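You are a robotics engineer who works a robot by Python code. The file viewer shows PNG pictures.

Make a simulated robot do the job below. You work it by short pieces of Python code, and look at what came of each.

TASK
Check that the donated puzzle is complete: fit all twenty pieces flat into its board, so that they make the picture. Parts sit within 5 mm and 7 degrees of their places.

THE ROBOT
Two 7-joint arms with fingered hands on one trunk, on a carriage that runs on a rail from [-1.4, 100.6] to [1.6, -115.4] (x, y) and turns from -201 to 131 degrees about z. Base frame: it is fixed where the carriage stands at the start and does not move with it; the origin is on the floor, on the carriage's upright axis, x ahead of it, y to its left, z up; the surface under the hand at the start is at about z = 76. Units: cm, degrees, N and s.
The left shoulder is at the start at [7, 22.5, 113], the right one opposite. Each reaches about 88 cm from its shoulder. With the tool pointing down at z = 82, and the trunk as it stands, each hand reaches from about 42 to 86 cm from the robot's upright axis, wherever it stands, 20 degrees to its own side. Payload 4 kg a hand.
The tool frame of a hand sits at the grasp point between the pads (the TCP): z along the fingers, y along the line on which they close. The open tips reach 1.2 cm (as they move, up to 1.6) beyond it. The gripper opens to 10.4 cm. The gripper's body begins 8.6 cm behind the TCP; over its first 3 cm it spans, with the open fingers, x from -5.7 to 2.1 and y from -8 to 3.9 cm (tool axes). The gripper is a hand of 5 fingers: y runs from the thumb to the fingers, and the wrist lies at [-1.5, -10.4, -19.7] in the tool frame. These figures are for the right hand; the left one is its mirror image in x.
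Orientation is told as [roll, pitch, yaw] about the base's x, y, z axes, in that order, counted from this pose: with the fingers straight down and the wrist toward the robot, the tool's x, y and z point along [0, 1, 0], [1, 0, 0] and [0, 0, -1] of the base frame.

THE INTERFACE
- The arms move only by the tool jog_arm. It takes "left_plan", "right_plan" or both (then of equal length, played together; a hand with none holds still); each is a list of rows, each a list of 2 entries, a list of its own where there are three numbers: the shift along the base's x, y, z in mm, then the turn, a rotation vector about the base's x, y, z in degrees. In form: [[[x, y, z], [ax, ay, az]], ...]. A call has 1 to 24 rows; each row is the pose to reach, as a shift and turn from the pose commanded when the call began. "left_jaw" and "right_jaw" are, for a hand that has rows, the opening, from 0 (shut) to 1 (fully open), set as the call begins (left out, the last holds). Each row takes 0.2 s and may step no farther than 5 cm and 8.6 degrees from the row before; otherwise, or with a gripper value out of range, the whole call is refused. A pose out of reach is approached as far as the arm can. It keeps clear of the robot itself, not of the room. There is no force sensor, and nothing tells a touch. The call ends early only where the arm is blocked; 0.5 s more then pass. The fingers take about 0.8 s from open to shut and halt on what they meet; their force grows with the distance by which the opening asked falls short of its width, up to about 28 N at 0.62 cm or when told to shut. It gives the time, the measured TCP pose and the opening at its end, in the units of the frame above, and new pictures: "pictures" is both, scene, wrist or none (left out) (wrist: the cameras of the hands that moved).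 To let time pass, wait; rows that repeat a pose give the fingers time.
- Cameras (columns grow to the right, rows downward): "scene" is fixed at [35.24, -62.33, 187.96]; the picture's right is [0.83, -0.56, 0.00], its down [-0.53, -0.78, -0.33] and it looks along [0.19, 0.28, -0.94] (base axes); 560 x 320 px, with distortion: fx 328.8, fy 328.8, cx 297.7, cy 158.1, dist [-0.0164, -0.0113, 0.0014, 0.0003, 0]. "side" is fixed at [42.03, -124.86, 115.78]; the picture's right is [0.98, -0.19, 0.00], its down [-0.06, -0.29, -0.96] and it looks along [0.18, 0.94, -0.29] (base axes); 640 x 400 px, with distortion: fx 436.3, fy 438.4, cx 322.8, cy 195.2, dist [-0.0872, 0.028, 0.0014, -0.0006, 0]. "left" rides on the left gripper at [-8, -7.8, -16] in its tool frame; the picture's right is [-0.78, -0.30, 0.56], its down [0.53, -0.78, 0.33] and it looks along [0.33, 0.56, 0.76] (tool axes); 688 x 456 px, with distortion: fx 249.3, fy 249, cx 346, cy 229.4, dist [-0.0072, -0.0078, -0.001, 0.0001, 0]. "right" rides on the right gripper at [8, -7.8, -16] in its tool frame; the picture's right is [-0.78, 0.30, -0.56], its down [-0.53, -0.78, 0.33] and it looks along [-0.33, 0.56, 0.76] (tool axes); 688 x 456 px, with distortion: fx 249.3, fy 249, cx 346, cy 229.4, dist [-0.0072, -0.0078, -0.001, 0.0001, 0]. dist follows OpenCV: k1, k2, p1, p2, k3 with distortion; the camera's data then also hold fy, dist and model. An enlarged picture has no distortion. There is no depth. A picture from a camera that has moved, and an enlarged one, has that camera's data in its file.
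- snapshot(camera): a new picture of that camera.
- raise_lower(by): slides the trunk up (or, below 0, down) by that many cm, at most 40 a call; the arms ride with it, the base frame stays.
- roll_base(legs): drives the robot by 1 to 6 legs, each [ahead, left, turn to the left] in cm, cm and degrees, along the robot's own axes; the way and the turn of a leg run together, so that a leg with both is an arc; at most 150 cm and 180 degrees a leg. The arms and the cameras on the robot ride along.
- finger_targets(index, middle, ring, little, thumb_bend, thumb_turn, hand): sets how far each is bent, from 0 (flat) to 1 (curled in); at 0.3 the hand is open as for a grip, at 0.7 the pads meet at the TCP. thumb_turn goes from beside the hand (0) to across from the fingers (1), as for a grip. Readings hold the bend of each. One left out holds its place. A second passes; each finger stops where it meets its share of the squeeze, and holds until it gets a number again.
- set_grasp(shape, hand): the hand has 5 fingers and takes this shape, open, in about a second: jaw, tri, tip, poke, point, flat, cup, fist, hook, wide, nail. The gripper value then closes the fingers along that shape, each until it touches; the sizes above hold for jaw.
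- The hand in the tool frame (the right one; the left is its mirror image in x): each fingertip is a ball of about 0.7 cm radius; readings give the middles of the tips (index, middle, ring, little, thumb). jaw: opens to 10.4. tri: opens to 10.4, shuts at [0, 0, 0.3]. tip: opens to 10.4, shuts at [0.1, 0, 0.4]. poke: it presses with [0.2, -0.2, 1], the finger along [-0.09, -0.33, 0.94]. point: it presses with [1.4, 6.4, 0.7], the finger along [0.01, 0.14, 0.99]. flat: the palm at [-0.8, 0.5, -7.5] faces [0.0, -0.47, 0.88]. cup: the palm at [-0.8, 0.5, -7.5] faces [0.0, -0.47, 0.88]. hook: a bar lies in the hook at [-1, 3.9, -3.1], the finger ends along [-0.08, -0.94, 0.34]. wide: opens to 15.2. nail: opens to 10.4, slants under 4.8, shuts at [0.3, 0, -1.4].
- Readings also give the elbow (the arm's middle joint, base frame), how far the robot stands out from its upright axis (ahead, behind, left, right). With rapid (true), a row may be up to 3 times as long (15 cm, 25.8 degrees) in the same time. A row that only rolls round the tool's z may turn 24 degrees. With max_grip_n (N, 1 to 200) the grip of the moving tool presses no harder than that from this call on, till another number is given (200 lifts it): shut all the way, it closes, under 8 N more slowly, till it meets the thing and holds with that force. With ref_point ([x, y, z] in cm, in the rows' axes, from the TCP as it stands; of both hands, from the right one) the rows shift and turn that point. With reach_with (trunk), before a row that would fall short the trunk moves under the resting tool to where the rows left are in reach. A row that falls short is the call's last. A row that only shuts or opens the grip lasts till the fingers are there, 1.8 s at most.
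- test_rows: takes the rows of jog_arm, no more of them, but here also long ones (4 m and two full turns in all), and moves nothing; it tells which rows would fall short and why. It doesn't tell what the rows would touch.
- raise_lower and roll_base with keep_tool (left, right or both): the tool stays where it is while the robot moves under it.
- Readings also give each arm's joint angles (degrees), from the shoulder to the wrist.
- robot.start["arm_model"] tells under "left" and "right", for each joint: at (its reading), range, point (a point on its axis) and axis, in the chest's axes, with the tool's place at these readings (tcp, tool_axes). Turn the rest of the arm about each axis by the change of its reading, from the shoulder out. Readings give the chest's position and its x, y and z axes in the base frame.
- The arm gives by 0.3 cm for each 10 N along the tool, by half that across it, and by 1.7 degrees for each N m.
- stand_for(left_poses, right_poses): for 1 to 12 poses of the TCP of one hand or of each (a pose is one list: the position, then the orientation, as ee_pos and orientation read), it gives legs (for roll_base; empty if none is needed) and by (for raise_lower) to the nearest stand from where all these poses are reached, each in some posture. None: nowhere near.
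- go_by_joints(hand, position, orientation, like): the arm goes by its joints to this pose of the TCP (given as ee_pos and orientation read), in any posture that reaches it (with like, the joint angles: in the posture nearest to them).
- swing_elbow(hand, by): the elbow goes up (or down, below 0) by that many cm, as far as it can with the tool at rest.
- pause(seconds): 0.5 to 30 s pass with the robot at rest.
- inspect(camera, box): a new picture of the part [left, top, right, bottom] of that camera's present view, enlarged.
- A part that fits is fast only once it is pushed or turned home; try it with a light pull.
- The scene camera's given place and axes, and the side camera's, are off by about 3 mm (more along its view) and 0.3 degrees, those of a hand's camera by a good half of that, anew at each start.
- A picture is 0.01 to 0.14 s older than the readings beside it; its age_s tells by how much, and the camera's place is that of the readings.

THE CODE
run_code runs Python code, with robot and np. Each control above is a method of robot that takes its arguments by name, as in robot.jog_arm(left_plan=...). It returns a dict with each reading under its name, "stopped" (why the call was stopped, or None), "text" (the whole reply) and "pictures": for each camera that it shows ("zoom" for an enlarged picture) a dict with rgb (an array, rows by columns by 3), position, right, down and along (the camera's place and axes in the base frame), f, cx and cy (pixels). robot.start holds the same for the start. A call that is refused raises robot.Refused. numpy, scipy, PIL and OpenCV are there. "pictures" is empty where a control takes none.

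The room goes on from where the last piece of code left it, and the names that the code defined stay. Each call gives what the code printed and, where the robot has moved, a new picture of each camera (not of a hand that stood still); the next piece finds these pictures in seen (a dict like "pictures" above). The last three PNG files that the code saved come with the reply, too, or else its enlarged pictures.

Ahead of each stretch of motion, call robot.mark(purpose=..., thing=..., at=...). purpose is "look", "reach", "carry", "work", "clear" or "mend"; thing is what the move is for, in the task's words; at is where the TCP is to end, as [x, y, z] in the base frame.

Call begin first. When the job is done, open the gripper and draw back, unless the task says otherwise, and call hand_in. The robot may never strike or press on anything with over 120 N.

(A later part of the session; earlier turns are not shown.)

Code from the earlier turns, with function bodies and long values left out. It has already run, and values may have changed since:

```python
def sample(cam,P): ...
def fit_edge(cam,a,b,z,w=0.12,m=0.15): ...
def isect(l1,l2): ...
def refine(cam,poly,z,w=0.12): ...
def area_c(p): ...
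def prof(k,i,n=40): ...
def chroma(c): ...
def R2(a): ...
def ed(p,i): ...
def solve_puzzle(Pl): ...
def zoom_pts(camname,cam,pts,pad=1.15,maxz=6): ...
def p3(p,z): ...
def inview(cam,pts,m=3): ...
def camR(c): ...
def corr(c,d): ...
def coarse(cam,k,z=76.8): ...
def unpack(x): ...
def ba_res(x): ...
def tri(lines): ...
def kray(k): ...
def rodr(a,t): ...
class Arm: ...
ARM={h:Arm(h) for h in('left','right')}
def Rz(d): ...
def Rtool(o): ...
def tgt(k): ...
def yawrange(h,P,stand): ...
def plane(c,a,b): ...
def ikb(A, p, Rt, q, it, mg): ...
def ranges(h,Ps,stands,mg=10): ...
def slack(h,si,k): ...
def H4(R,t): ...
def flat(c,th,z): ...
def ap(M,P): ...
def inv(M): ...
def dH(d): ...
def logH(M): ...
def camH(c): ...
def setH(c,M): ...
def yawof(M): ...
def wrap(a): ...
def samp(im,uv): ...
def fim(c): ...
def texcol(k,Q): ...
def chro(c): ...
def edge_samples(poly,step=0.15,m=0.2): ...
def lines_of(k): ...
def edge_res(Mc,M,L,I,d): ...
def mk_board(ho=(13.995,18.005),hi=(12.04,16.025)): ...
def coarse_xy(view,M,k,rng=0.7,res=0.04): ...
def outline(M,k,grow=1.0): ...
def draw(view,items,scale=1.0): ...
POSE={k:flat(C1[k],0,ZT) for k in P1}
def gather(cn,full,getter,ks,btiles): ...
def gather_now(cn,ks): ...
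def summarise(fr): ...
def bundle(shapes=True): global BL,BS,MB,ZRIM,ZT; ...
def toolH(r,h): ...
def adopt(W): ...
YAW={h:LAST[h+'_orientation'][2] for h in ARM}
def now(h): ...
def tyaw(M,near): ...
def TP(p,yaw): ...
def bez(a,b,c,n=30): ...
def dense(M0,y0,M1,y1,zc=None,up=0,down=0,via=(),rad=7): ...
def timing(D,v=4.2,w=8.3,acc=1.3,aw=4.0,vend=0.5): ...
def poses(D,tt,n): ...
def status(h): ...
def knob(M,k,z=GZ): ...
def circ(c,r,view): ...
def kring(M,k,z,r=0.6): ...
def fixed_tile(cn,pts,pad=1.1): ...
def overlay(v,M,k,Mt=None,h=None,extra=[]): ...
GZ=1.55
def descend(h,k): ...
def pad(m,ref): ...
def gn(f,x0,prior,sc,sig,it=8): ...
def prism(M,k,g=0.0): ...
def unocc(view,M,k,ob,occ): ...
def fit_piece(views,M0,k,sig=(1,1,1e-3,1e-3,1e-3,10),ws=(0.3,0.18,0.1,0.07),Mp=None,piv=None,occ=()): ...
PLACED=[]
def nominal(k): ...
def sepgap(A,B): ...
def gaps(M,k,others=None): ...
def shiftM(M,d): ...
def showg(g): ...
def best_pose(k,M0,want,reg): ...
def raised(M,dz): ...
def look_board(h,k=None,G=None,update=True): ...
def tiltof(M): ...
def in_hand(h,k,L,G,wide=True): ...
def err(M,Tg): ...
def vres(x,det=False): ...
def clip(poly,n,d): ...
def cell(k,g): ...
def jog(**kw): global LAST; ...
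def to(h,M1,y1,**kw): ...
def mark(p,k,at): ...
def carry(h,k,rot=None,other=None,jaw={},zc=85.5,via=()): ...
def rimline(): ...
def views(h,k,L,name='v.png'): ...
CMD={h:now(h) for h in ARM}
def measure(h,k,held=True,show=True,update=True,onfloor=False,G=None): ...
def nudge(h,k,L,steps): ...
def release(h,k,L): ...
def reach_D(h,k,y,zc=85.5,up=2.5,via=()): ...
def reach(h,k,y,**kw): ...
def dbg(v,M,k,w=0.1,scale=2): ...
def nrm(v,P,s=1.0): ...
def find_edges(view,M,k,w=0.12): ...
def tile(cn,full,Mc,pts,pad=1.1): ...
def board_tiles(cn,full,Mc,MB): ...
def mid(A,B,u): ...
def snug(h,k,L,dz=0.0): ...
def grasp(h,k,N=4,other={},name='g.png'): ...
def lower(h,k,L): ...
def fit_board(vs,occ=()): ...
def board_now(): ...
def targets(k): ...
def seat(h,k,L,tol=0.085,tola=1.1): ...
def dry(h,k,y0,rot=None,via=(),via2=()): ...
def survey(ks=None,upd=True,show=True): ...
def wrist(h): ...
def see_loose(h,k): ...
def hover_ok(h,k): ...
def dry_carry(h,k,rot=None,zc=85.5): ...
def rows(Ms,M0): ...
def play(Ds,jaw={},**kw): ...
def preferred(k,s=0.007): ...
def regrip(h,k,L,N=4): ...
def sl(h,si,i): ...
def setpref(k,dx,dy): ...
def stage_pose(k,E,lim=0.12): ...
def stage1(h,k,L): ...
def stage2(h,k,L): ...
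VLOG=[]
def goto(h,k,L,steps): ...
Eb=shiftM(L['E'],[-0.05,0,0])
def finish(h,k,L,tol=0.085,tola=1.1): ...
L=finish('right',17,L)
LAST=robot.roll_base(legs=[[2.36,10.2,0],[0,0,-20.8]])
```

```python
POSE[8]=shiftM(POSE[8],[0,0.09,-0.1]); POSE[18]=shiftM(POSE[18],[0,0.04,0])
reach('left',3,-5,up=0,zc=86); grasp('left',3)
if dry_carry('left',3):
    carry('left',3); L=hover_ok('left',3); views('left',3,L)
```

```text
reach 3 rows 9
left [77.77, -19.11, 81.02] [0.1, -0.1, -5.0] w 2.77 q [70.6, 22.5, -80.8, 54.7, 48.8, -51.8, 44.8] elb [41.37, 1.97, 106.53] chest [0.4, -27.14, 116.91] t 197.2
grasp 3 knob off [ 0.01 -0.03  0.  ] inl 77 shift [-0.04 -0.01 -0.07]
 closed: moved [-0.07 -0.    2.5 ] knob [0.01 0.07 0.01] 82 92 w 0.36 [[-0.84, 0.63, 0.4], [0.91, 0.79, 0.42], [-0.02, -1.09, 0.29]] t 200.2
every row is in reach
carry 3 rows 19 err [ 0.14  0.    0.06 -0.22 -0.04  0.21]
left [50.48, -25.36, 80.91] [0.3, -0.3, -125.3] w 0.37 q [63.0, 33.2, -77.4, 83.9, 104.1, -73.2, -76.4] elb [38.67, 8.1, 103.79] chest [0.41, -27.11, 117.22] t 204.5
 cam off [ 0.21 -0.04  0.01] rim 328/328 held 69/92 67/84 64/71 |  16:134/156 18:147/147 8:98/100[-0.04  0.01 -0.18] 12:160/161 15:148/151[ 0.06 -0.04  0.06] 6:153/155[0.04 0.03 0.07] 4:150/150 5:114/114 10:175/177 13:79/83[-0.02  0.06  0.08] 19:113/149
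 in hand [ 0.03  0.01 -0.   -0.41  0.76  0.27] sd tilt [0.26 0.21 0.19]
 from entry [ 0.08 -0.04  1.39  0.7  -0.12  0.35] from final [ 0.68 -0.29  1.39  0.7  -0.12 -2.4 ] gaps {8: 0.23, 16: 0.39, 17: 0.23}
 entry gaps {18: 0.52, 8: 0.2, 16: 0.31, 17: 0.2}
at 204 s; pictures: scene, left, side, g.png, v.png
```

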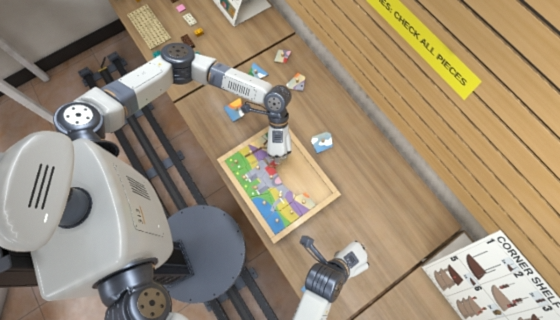

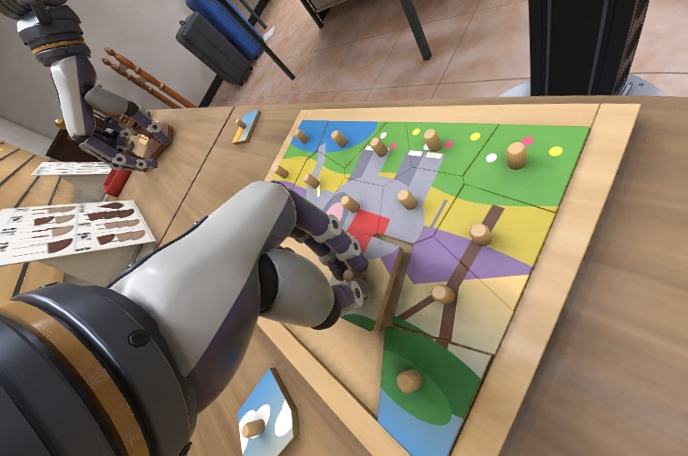

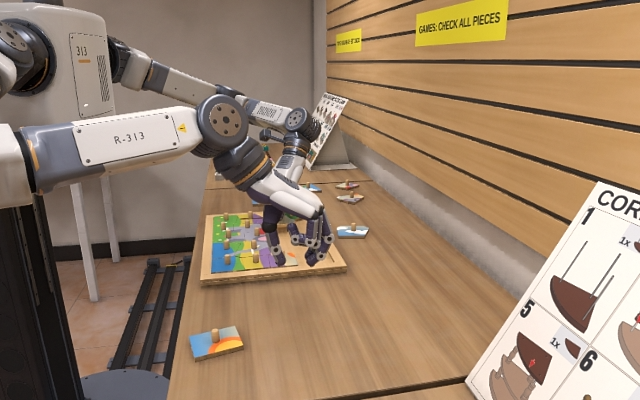

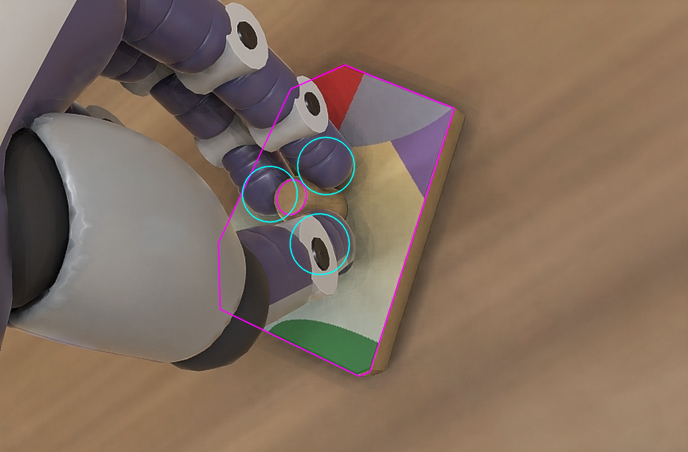

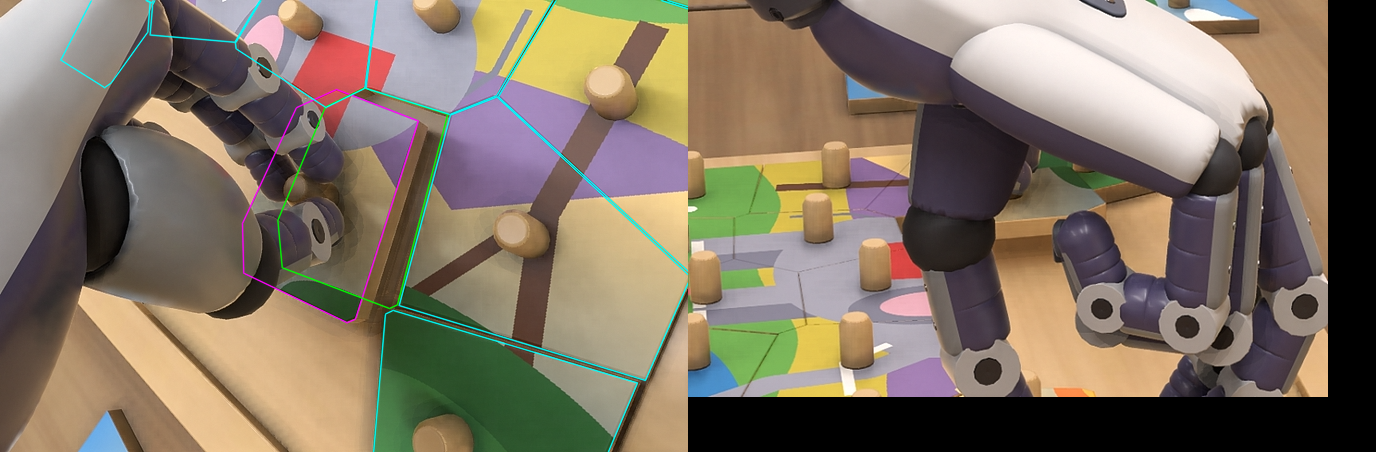

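```python
for u in(0,0.25,0.5,0.75,1): print(showg(gaps(mid(L['E'],L['F'],u),3)))
def lower(h,k,L):
    E,F=L['E'],L['F']; z0=L['M'][2,3]-E[2,3]; far=np.linalg.norm(E[:2,3]-F[:2,3])>0.4
    st=[raised(E,min(z0,1.3)),raised(E,1.05),raised(E,0.55),raised(E,0.22)]+([raised(mid(E,F,0.5),0.2)] if far else [])+[raised(F,0.17),raised(F,-0.02)]
    return goto(h,k,L,st)
L=seat('left',3,L)
for y in(0,15,30,45): print(1,y,dry('left',1,y))
```

```text
{18: 0.52, 8: 0.2, 16: 0.31, 17: 0.2}
{18: 0.39, 8: 0.14, 16: 0.26, 17: 0.08}
{18: 0.26, 8: 0.08, 16: 0.21, 17: 0.03}
{18: 0.13, 8: 0.02, 16: 0.15, 17: 0.06}
{18: 0.0, 8: -0.03, 16: 0.06, 17: 0.1}
 cam off [ 0.14 -0.02  0.05] rim 321/321 held 89/91 74/84 42/59 |  16:142/159 18:127/146[-0.04  0.   -0.32] 8:91/97[-0.04 -0.   -0.2 ] 12:160/161 15:147/149 6:155/157[0.04 0.02 0.11] 4:150/150 5:110/110 10:173/175 13:85/86 19:132/143
 in hand [-0.01  0.04 -0.01  0.22  0.12  0.1 ] sd tilt [0.22 0.28 0.2 ]
 from entry [-0.6   0.33  0.06  0.35 -0.04  2.84] from final [-0.01  0.08  0.06  0.35 -0.04  0.09] gaps {18: -0.0, 8: 0.02, 16: -0.02, 17: 0.04}
  miss [-0.01  0.08  0.08  0.35 -0.04  0.09]
 cam off [ 0.11 -0.02  0.03] rim 320/320 held 73/80 58/69 19/34 |  16:143/158 18:146/146[-0.04  0.   -0.34] 8:87/90 12:160/161 15:146/149 6:155/157[0.05 0.02 0.1 ] 4:150/150 5:105/105 10:173/175 13:82/83 19:130/146
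 in hand [ 0.01  0.04 -0.04  0.06  0.29 -0.08] sd tilt [0.32 0.38 0.25]
 from entry [-0.6   0.31  0.    0.58 -0.2   2.71] from final [-0.01  0.06  0.    0.58 -0.2  -0.04] gaps {18: -0.0, 8: 0.01, 16: 0.0, 17: 0.06}
1 0 ok
1 15 ok
1 30 ok
1 45 ok
at 208 s; pictures: scene, left, side, v.png
```

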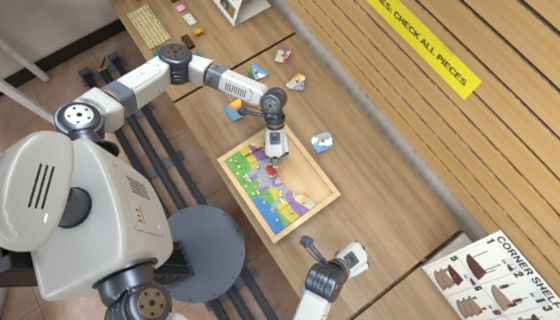

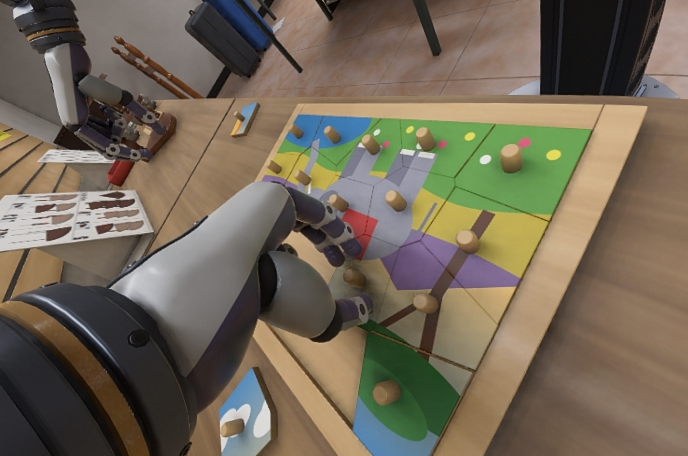

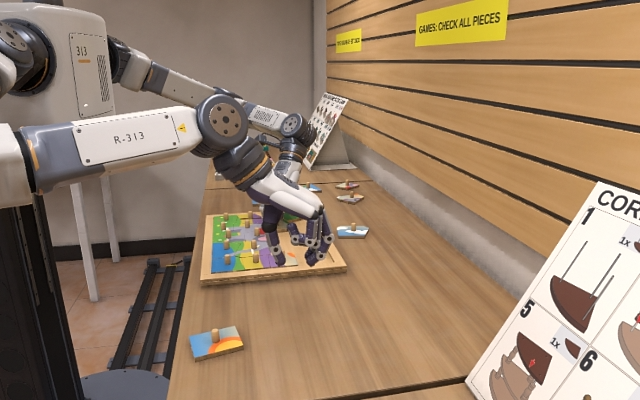

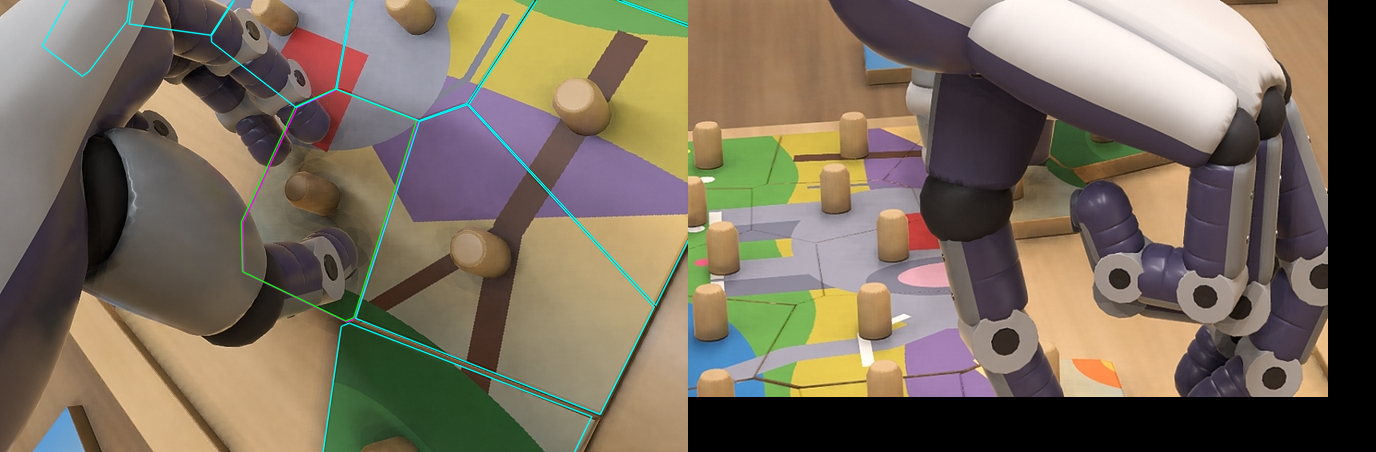

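```python
reach('left',1,20); grasp('left',1)
if dry_carry('left',1):
    carry('left',1); L=seat('left',1,hover_ok('left',1))
    for y in(0,15,30,45): print(2,y,dry('left',2,y))
```

```text
reach 1 rows 22
left [76.19, 9.86, 81.0] [0.3, 0.1, 19.8] w 2.8 q [64.7, 46.9, -73.0, 58.0, 49.1, -51.7, 48.4] elb [35.06, 15.0, 107.03] chest [0.42, -27.09, 117.23] t 212.3
grasp 1 knob off [ 0.07 -0.01  0.03] inl 78 shift [ 0.01 -0.04 -0.12]
 closed: moved [0.04 0.   0.63] knob [0.08 0.2  0.05] 80 86 w 0.02 [[-0.83, 0.8, 0.38], [0.79, 1.13, 0.51], [-0.01, -1.03, 0.43]] t 214.8
every row is in reach
carry 1 rows 21 err [-0.07 -0.11 -0.    0.12  0.17  0.05]
left [49.71, -31.12, 80.89] [0.1, 0.1, -111.5] w 0.13 q [63.4, 29.4, -79.6, 87.5, 97.1, -62.5, -56.4] elb [39.05, 5.74, 103.72] chest [0.37, -27.09, 117.01] t 219.6
 cam off [ 0.16 -0.13  0.02] rim 235/235 held 74/87 36/66 32/42 |  8:141/145[-0.05 -0.01 -0.27] 3:130/148 18:147/147[-0.05 -0.   -0.28] 5:155/157 15:156/157 9:60/60[-0.02  0.04 -0.05] 10:175/177 6:154/157 13:103/133 19:118/156
 in hand [-0.    0.02 -0.01 -1.73  2.06  5.08] sd tilt [0.49 0.37 0.19]
 from entry [ 0.01 -0.08  1.41  2.9   0.19  4.96] from final [ 0.19 -0.17  1.41  2.9   0.19  5.2 ] gaps {8: 0.02, 3: 0.06}
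 entry gaps {8: 0.21, 5: 0.48, 3: 0.22}
 cam off [ 0.14 -0.05  0.02] rim 234/234 held 88/88 46/56 45/58 |  8:143/146[-0.04 -0.   -0.17] 3:139/148 18:146/146[-0.04  0.   -0.33] 5:134/134 15:153/155 9:40/40 10:175/177 6:155/157[0.04 0.02 0.07] 13:112/133 19:134/149
 in hand [ 0.    0.04 -0.03 -0.27 -0.44 -0.54] sd tilt [0.52 0.49 0.22]
 from entry [-0.16  0.17 -0.03 -0.2   0.56 -0.48] from final [ 0.02  0.07 -0.03 -0.2   0.56 -0.24] gaps {8: 0.0, 5: 0.36, 3: 0.04}
  miss [ 0.02  0.07 -0.01 -0.2   0.56 -0.24]
 cam off [ 0.11 -0.02 -0.03] rim 230/230 held 61/72 13/35 47/54 |  8:136/139[-0.05 -0.   -0.24] 3:136/147 18:146/146[-0.04  0.   -0.34] 5:123/123 15:153/155 9:12/13 10:175/177 6:155/157 13:99/118 19:134/149
 in hand [ 0.    0.04  0.08 -0.38 -0.33 -0.48] sd tilt [0.47 0.47 0.26]
 from entry [-0.19  0.19 -0.02 -0.19  1.06 -0.96] from final [ 0.    0.09 -0.02 -0.19  1.06 -0.72] gaps {8: -0.05, 5: 0.39, 3: 0.0}
2 0 ok
2 15 ok
2 30 ok
2 45 ok
at 222 s; pictures: scene, left, side, g.png, v.png
```

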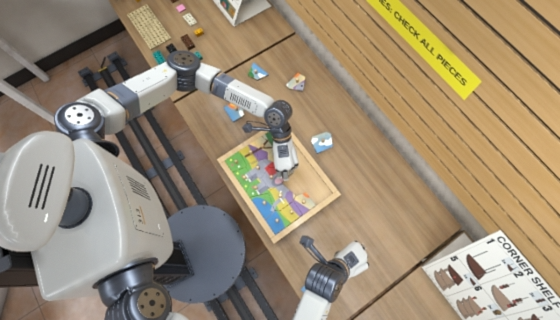

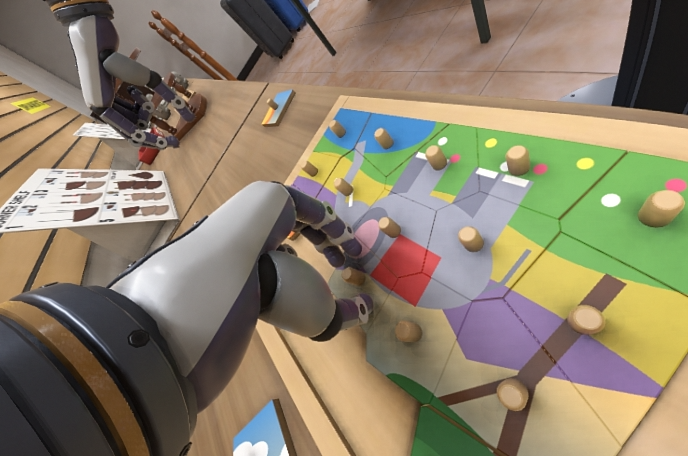

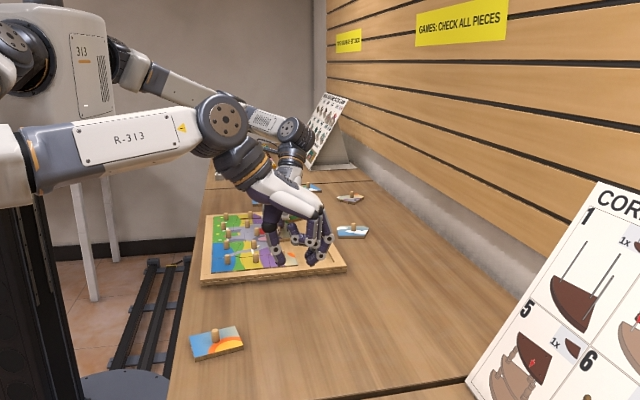

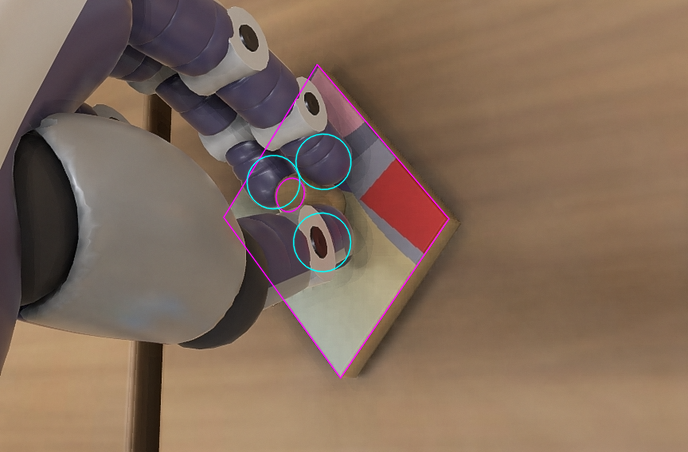

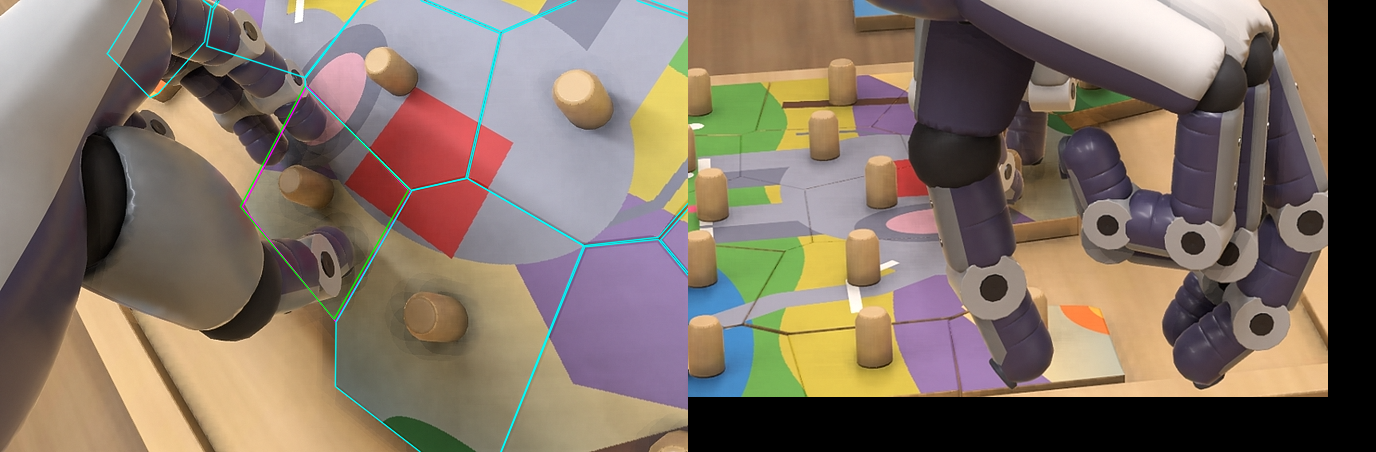

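```python
POSE[8]=shiftM(POSE[8],[-0.045,0,-0.22]); POSE[18]=shiftM(POSE[18],[-0.04,0,-0.3])
reach('left',2,15); survey([1,3,9,5,8]); grasp('left',2)
if dry_carry('left',2):
    carry('left',2); L=hover_ok('left',2); views('left',2,L)
    for u in(0,0.25,0.5,0.75,1): print(showg(gaps(mid(L['E'],L['F'],u),2)))
```

```text
reach 2 rows 21
left [74.31, -3.25, 80.81] [0.1, 0.1, 14.7] w 2.62 q [64.3, 41.2, -74.5, 70.6, 40.6, -60.4, 60.7] elb [37.03, 12.29, 105.78] chest [0.51, -27.2, 116.85] t 227.0
survey 1:?[-0.09 -0.03 -0.09] n[-0.17  0.2  -0.72] | 3:?[0.01 0.04 1.13] n[-0.18  0.13 -0.04] | 9:?[ 0.01  0.01 -0.1 ] n[-0.18 -0.02  0.58] | 5:?[0.03 0.01 0.03] n[-0.07  0.19  0.11] | 8:?[ 0.04 -0.05 -0.05] n[-0.13  0.16  0.01]
grasp 2 knob off [ 0.01  0.04 -0.  ] inl 103 shift [-0.05 -0.01 -0.03]
 closed: moved [ 0.03  0.04 -0.83] knob [ 0.05  0.25 -0.02] 92 102 w 0.41 [[-0.85, 0.81, 0.3], [0.89, 1.15, 0.44], [-0.04, -0.9, 0.3]] t 229.3
every row is in reach
carry 2 rows 20 err [ 0.04 -0.08  0.05 -0.12 -0.04 -0.06]
left [50.61, -37.49, 80.92] [0.1, 0.0, -108.7] w 0.06 q [64.2, 19.9, -80.0, 80.1, 94.0, -60.6, -51.0] elb [40.44, 0.11, 103.05] chest [0.29, -27.11, 117.23] t 233.7
 cam off [ 0.17 -0.1  -0.02] rim 209/210 held 91/101 76/87 16/21 |  1:126/128 5:171/178 9:66/66 8:145/146 13:95/139 10:176/177 15:156/157 19:119/156
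 in hand [-0.02  0.01  0.02 -0.34 -1.19  0.49] sd tilt [0.42 0.34 0.17]
 from entry [ 0.03 -0.09  1.41 -0.82  0.94  0.48] from final [ 0.27 -0.08  1.41 -0.82  0.94  0.6 ] gaps {8: 0.39, 5: 0.2, 9: 0.18, 1: 0.29}
 entry gaps {8: 0.3, 5: 0.21, 9: 0.24, 1: 0.22}
{8: 0.3, 5: 0.21, 9: 0.24, 1: 0.22}
{8: 0.26, 5: 0.15, 9: 0.22, 1: 0.21}
{8: 0.22, 5: 0.09, 9: 0.2, 1: 0.21}
{8: 0.18, 5: 0.03, 9: 0.19, 1: 0.2}
{8: 0.14, 5: -0.03, 9: 0.17, 1: 0.2}
at 234 s; pictures: scene, left, side, g.png, v.png
```

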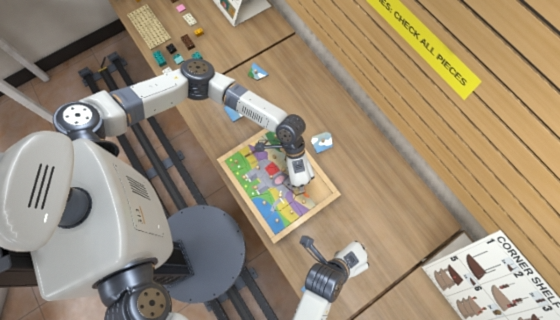

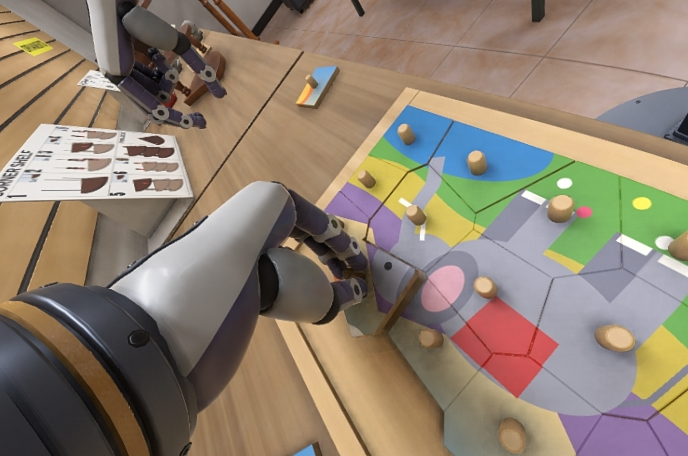

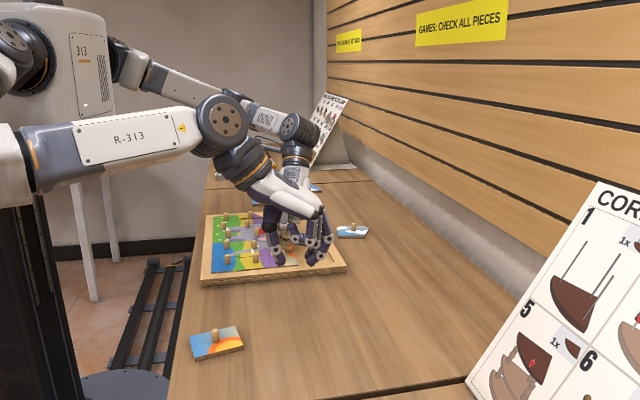

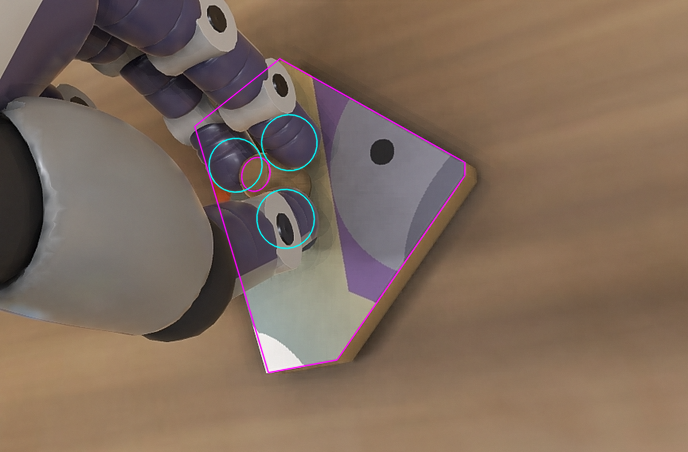

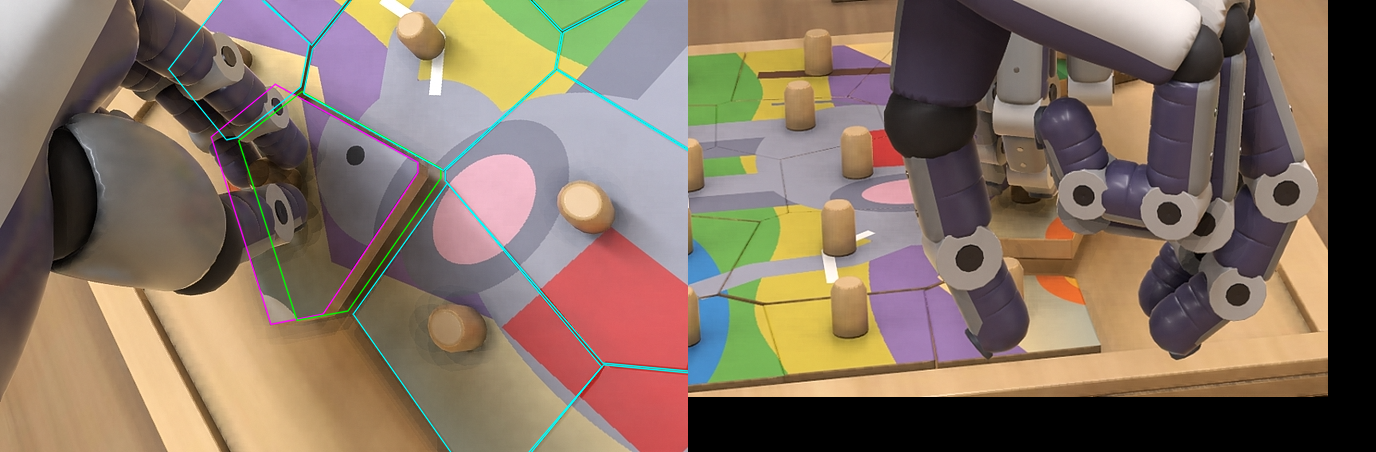

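```python
L=seat('left',2,L)
import itertools
def sim(seq,pref):
    sv=dict(POSE); n=len(PLACED); out=[]
    for k in seq:
        setpref(k,*pref[k]); F,E=targets(k); g=gaps(E,k); out.append('%d: %s'%(k,showg(g))); POSE[k]=F; PLACED.append(k)
    POSE.update(sv); del PLACED[n:]; print(seq); print('\n'.join(out))
sim([11,7,14,20],{11:(-0.05,0.06),7:(-0.05,0.12),14:(-0.05,0.17),20:(-0.05,0.08)})
sim([11,7,20,14],{11:(-0.05,0.06),7:(-0.05,0.12),14:(-0.05,0.04),20:(-0.05,-0.05)})
sim([14,7,11,20],{11:(-0.05,0.04),7:(-0.05,0.08),14:(-0.05,0.1),20:(-0.05,0.05)})
for y in(-60,-40,-20,0): print(11,y,dry('left',11,y))
```

```text
cam off [ 0.19 -0.07 -0.03] rim 201/203 held 92/104 72/82 33/50 |  1:127/132 5:180/181[-0.04 -0.   -0.21] 9:64/64[-0.01  0.04 -0.02] 8:147/147 13:102/139 10:175/177 15:155/156 19:119/156
 in hand [ 0.    0.02 -0.05 -0.43  0.57 -0.05] sd tilt [0.4  0.44 0.16]
 from entry [-0.22  0.08 -0.02  0.76  0.42 -0.1 ] from final [ 0.03  0.09 -0.02  0.76  0.42  0.01] gaps {8: 0.1, 5: 0.02, 9: 0.26, 1: 0.12}
  miss [ 0.03  0.09 -0.    0.76  0.42  0.01]
 snugged
 cam off [ 0.21 -0.   -0.04] rim 204/204 held 93/103 74/82 38/50 |  1:129/132 5:180/181[-0.04 -0.   -0.2 ] 9:64/64 8:147/147 13:102/139 10:175/177 15:154/156 19:117/156
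 in hand [ 0.    0.01 -0.   -0.08 -0.25  0.03] sd tilt [0.38 0.32 0.16]
 from entry [-0.21  0.08 -0.03  0.58  0.63 -0.06] from final [ 0.03  0.09 -0.03  0.58  0.63  0.05] gaps {8: 0.1, 5: 0.02, 9: 0.27, 1: 0.11}
 cam off [ 0.12 -0.05  0.01] rim 195/195 held 94/102 61/72 38/50 |  1:122/131 5:176/177[-0.06 -0.06 -0.23] 9:56/56[-0.01  0.04 -0.06] 8:147/147 13:102/139 10:176/177 15:155/157 19:124/156
 in hand [-0.08  0.01 -0.02  0.62 -0.04 -0.05] sd tilt [0.42 0.32 0.17]
 from entry [-0.17 -0.01 -0.06  0.21  0.15  0.12] from final [ 0.    0.   -0.06  0.21  0.15  0.  ] gaps {8: 0.14, 5: 0.05, 9: 0.17, 1: 0.2}
[11, 7, 14, 20]
11: {'far': 0.14, 17: 0.2, 3: 0.15}
7: {'far': 0.15, 3: 0.25, 1: 0.18, 2: 0.11, 11: 0.13}
14: {'far': 0.17, 9: 0.18, 2: 0.19, 7: 0.2}
20: {'far': 0.17, 'right': 0.18, 9: 0.17, 14: 0.18}
[11, 7, 20, 14]
11: {'far': 0.14, 17: 0.2, 3: 0.15}
7: {'far': 0.15, 3: 0.25, 1: 0.18, 2: 0.11, 11: 0.13}
20: {'far': 0.17, 'right': 0.21, 9: 0.17}
14: {'far': 0.17, 9: 0.2, 2: 0.18, 7: 0.18, 20: 0.18}
[14, 7, 11, 20]
14: {'far': 0.17, 9: 0.2, 2: 0.18}
7: {'far': 0.14, 3: 0.15, 1: 0.18, 2: 0.24, 14: 0.16}
11: {'far': 0.09, 16: 0.49, 17: 0.04, 3: 0.24, 7: 0.04}
20: {'far': 0.17, 'right': 0.15, 9: 0.17, 14: 0.15}
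11 -60 ok
11 -40 ok
11 -20 ok
11 0 ok
at 237 s; pictures: scene, left, side, v.png
```

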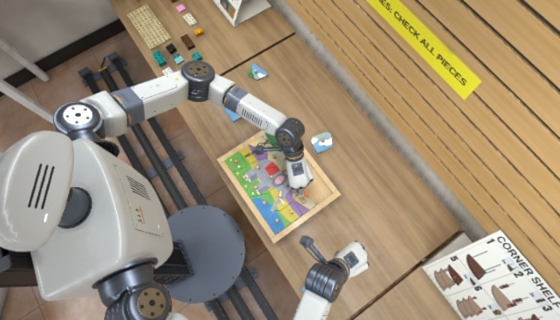

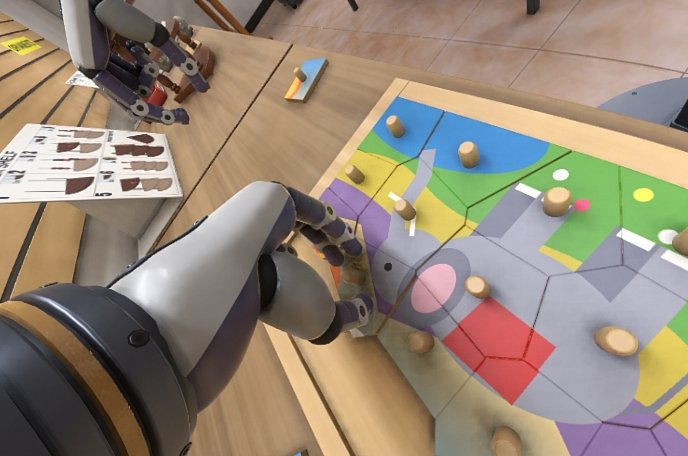

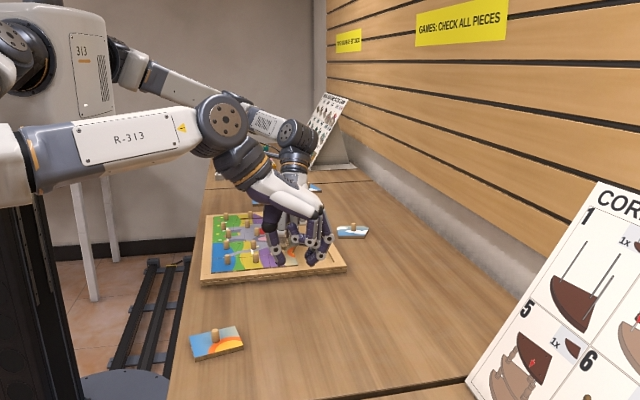

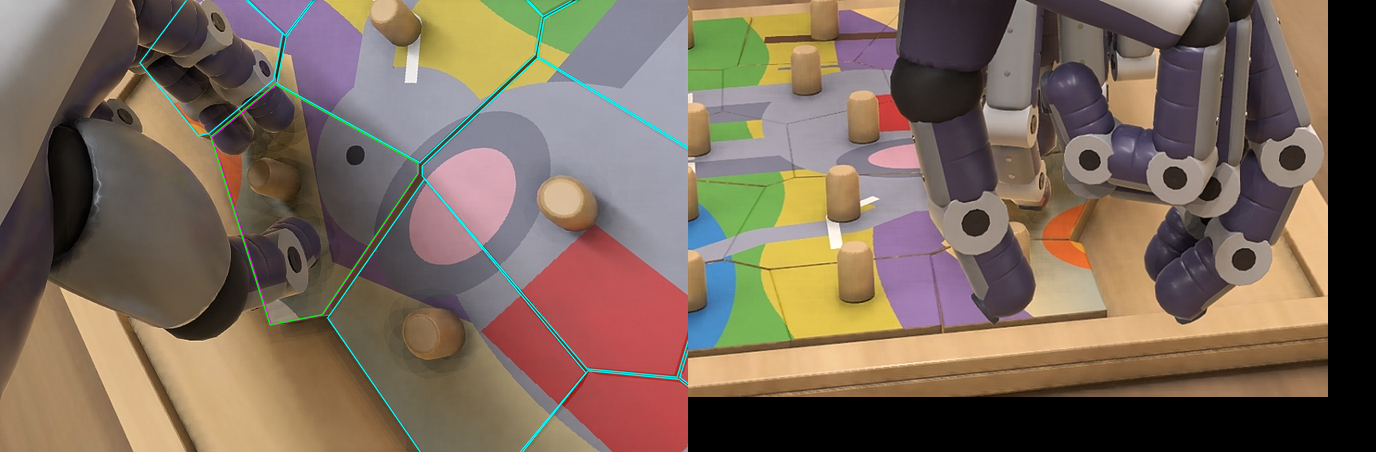

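```python
setpref(11,-0.06,0.12); setpref(7,-0.05,0.15); setpref(14,-0.05,0.18); setpref(20,-0.05,0.08)
def stage1(h,k,L):
    e=err(L['M'],L['E']); assert np.abs(e[:2]).max()<0.6 and np.abs(e[3:]).max()<7 and 1.0<e[2]<1.9
    S=stage_pose(k,L['E']); print(' stage gaps',showg(gaps(S,k))); z0=L['M'][2,3]-S[2,3]
    return goto(h,k,L,[raised(S,min(z0,1.3)),raised(S,1.05),raised(S,0.6)])
reach('left',11,-55); survey([1,2,3,17]); grasp('left',11)
if dry_carry('left',11):
    carry('left',11); L=stage1('left',11,hover_ok('left',11)); views('left',11,L)
```

```text
reach 11 rows 17
left [62.87, 9.31, 81.08] [0.0, 0.0, -55.1] w 3.0 q [56.0, 65.2, -68.6, 70.2, 112.4, -52.5, -59.0] elb [27.34, 22.76, 108.48] chest [0.32, -27.2, 117.0] t 240.9
survey 1:?[-0.08 -0.02 -0.11] n[-0.17  0.2  -0.72] | 2:[-0.01 -0.    0.06] n[-0.17  0.07  0.03] | 3:?[0.01 0.04 1.14] n[-0.18  0.13 -0.04] | 17:[-0.03  0.02 -0.61] n[-0.03 -0.03  0.05]
grasp 11 knob off [0.06 0.07 0.01] inl 59 shift [-0.08  0.01 -0.11]
 closed: moved [-0.13  0.21  1.02] knob [ 0.1  -0.    0.01] 68 84 w 0.47 [[-0.95, 0.5, 0.43], [0.87, 0.62, 0.39], [-0.02, -1.25, 0.16]] t 243.5
every row is in reach
carry 11 rows 14 err [-0.07  0.03 -0.03  0.19  0.13 -0.03]
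left [55.49, -24.23, 80.87] [0.0, 0.2, -68.6] w 0.25 q [62.1, 42.4, -80.0, 96.8, 74.7, -46.9, -10.3] elb [36.17, 12.46, 105.27] chest [0.43, -27.18, 117.27] t 246.7
 cam off [ 0.06 -0.04  0.08] rim 305/310 held 78/88 70/83 51/52 |  3:147/149[-0.04  0.01 -0.13] 17:142/156 16:135/159 1:141/141[-0.02 -0.    0.64] 8:147/147 18:147/147 12:160/161 2:136/157 5:177/179 9:128/140 10:176/177[-0.03 -0.04  0.04]
 in hand [-0.07 -0.03  0.01  1.    2.53 -0.58] sd tilt [0.34 0.31 0.22]
 from entry [-0.21  0.    1.5   1.87  2.25 -0.46] from final [-0.19 -0.27  1.5   1.87  2.25 -0.46] gaps {'far': 0.32, 16: 0.51, 17: 0.09, 3: -0.06}
 entry gaps {'far': 0.15, 17: 0.2, 3: 0.16}
 stage gaps {'far': 0.06, 17: 0.24, 3: 0.24}
 cam off [ 0.09 -0.07  0.04] rim 261/261 held 85/88 82/83 38/42 |  3:147/149[-0.04  0.   -0.02] 17:150/157 16:136/161 1:141/142[-0.02 -0.01  0.65] 8:147/147[-0.01 -0.04  0.04] 18:147/147 2:137/158 5:177/179 9:130/133[-0.01  0.04  0.14] 13:113/132
 in hand [ 0.03  0.   -0.05 -0.23 -0.37  0.04] sd tilt [0.26 0.3  0.18]
 from entry [ 0.17 -0.08  0.49 -0.46 -0.24  0.12] from final [ 0.19 -0.35  0.49 -0.46 -0.24  0.12] gaps {'far': -0.03, 17: 0.34, 3: 0.29}
  miss [ 0.08 -0.07 -0.11 -0.46 -0.24  0.12]
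at 248 s; pictures: scene, left, side, g.png, v.png
```

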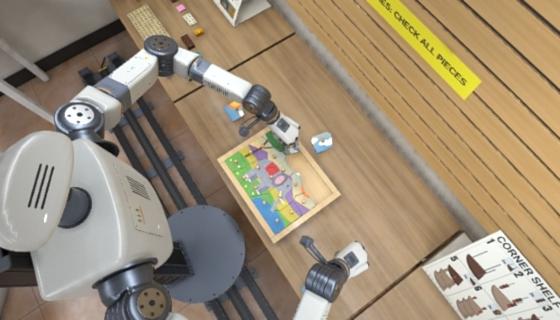

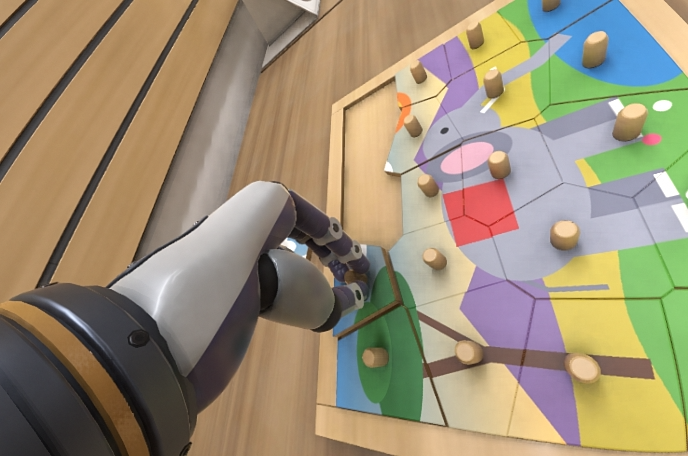

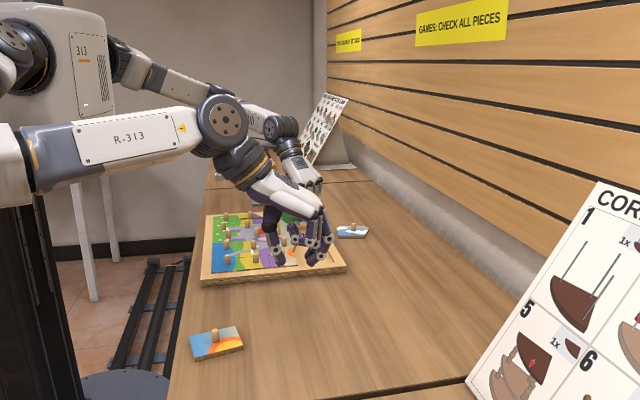

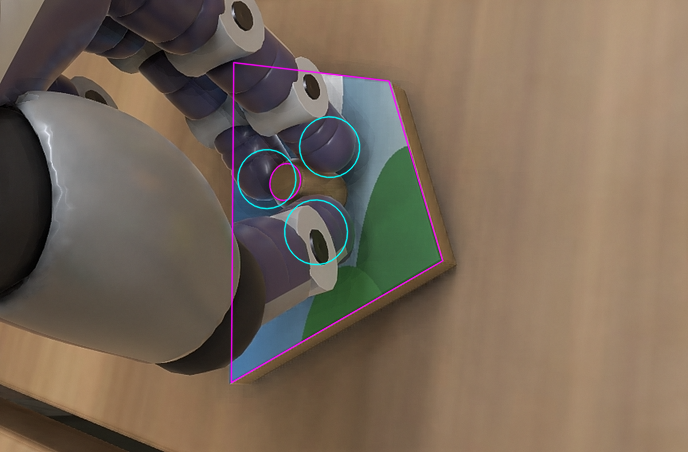

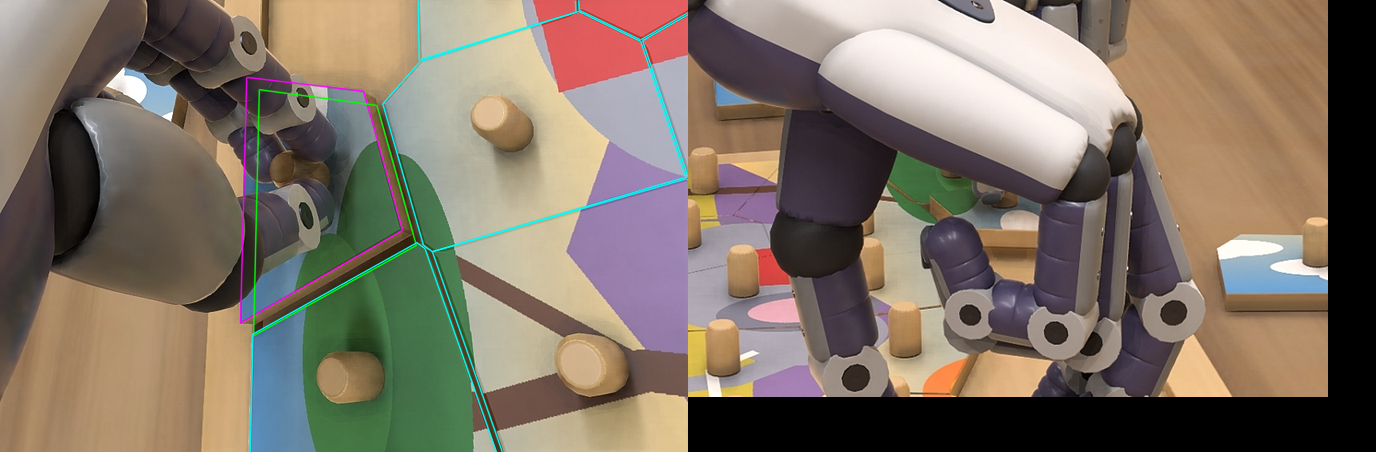

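```python
def stage2(h,k,L,bias=(-0.04,0)):
    E,F=shiftM(L['E'],[*bias,0]),L['F']; z0=float(np.clip(L['M'][2,3]-E[2,3],0.55,0.66))
    L=goto(h,k,L,[raised(E,z0),raised(mid(E,F,0.3),0.52),raised(mid(E,F,0.6),0.25),raised(F,0.15),raised(F,-0.02)]); e=err(L['M'],L['F'])
    if e[2]>0.2 or np.abs(e[3:5]).max()>2.5 or np.abs(e[:2]).max()>0.35: views(h,k,L); raise RuntimeError('not seated %s'%e.round(2))
    if not(np.abs(e[:2]).max()<0.1 and abs(e[5])<1.2 and e[2]<0.08): L=snug(h,k,L,0.0)
    L=release(h,k,L); views(h,k,L); return L
L=stage2('left',11,L)
for y in(10,30,50,70): print(14,y,dry('left',14,y,-178.3))
for y in(-200,-180,-160): print(14,y,dry('left',14,y,181.7))
```

```text
cam off [ 0.24 -0.05  0.02] rim 242/257 held 77/87 75/83 33/39 |  17:161/167[-0.06  0.11 -0.08] 3:146/149 16:129/160 1:141/142[-0.01 -0.01  0.59] 8:147/147[-0.01 -0.04  0.01] 18:147/147 12:160/161 2:137/158 5:177/179 9:128/134 13:119/132
 in hand [ 0.01 -0.05  0.01  0.51 -0.44  1.01] sd tilt [0.29 0.3  0.2 ]
 from entry [ 0.14  0.15  0.01  0.67 -0.65  1.01] from final [ 0.14  0.    0.01  0.67 -0.65  1.01] gaps {'far': -0.05, 16: 0.49, 17: 0.06, 3: 0.29}
  miss [ 0.14  0.    0.03  0.67 -0.65  1.01]
 snugged
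 cam off [ 0.16 -0.    0.09] rim 268/269 held 82/87 83/83 37/42 |  17:162/166[-0.05  0.01  0.06] 3:140/149 16:136/160 1:142/142[-0.02 -0.01  0.63] 8:147/147[-0.01 -0.04  0.03] 18:147/147 2:136/158 5:177/179 9:128/132[-0.01  0.04  0.14] 13:115/133
 in hand [ 0.02  0.01  0.01 -0.03  0.41  0.1 ] sd tilt [0.27 0.3  0.2 ]
 from entry [ 0.01  0.16  0.01  0.68 -0.21  0.36] from final [ 0.01  0.02  0.01  0.68 -0.21  0.36] gaps {'far': 0.12, 16: 0.4, 17: 0.03, 3: 0.2}
 cam off [ 0.13 -0.06  0.05] rim 246/258 held 65/66 75/75 30/37 |  17:142/151 3:138/149 16:133/160 1:142/142[-0.01 -0.01  0.56] 8:147/147[-0.   -0.04 -0.01] 18:147/147 12:162/162 2:137/158 5:177/179 9:131/134[-0.01  0.04  0.11] 13:121/132
 in hand [ 0.04 -0.05 -0.03  0.23 -0.16 -0.06] sd tilt [0.33 0.35 0.25]
 from entry [-0.05  0.13  0.    0.93 -0.42  0.05] from final [-0.05 -0.02  0.    0.93 -0.42  0.05] gaps {'far': 0.2, 16: 0.36, 17: 0.06, 3: 0.15}
14 10  row 24 (row 24: the arm is stretched; short by 2.4 cm and 0.0 degrees; the last pose is in reach with the trunk moved by -5.0 cm; with reach_with the
14 30 ok
14 50 ok
14 70 ok
14 -200 ok
14 -180 ok
14 -160 ok
at 251 s; pictures: scene, left, side, v.png
```

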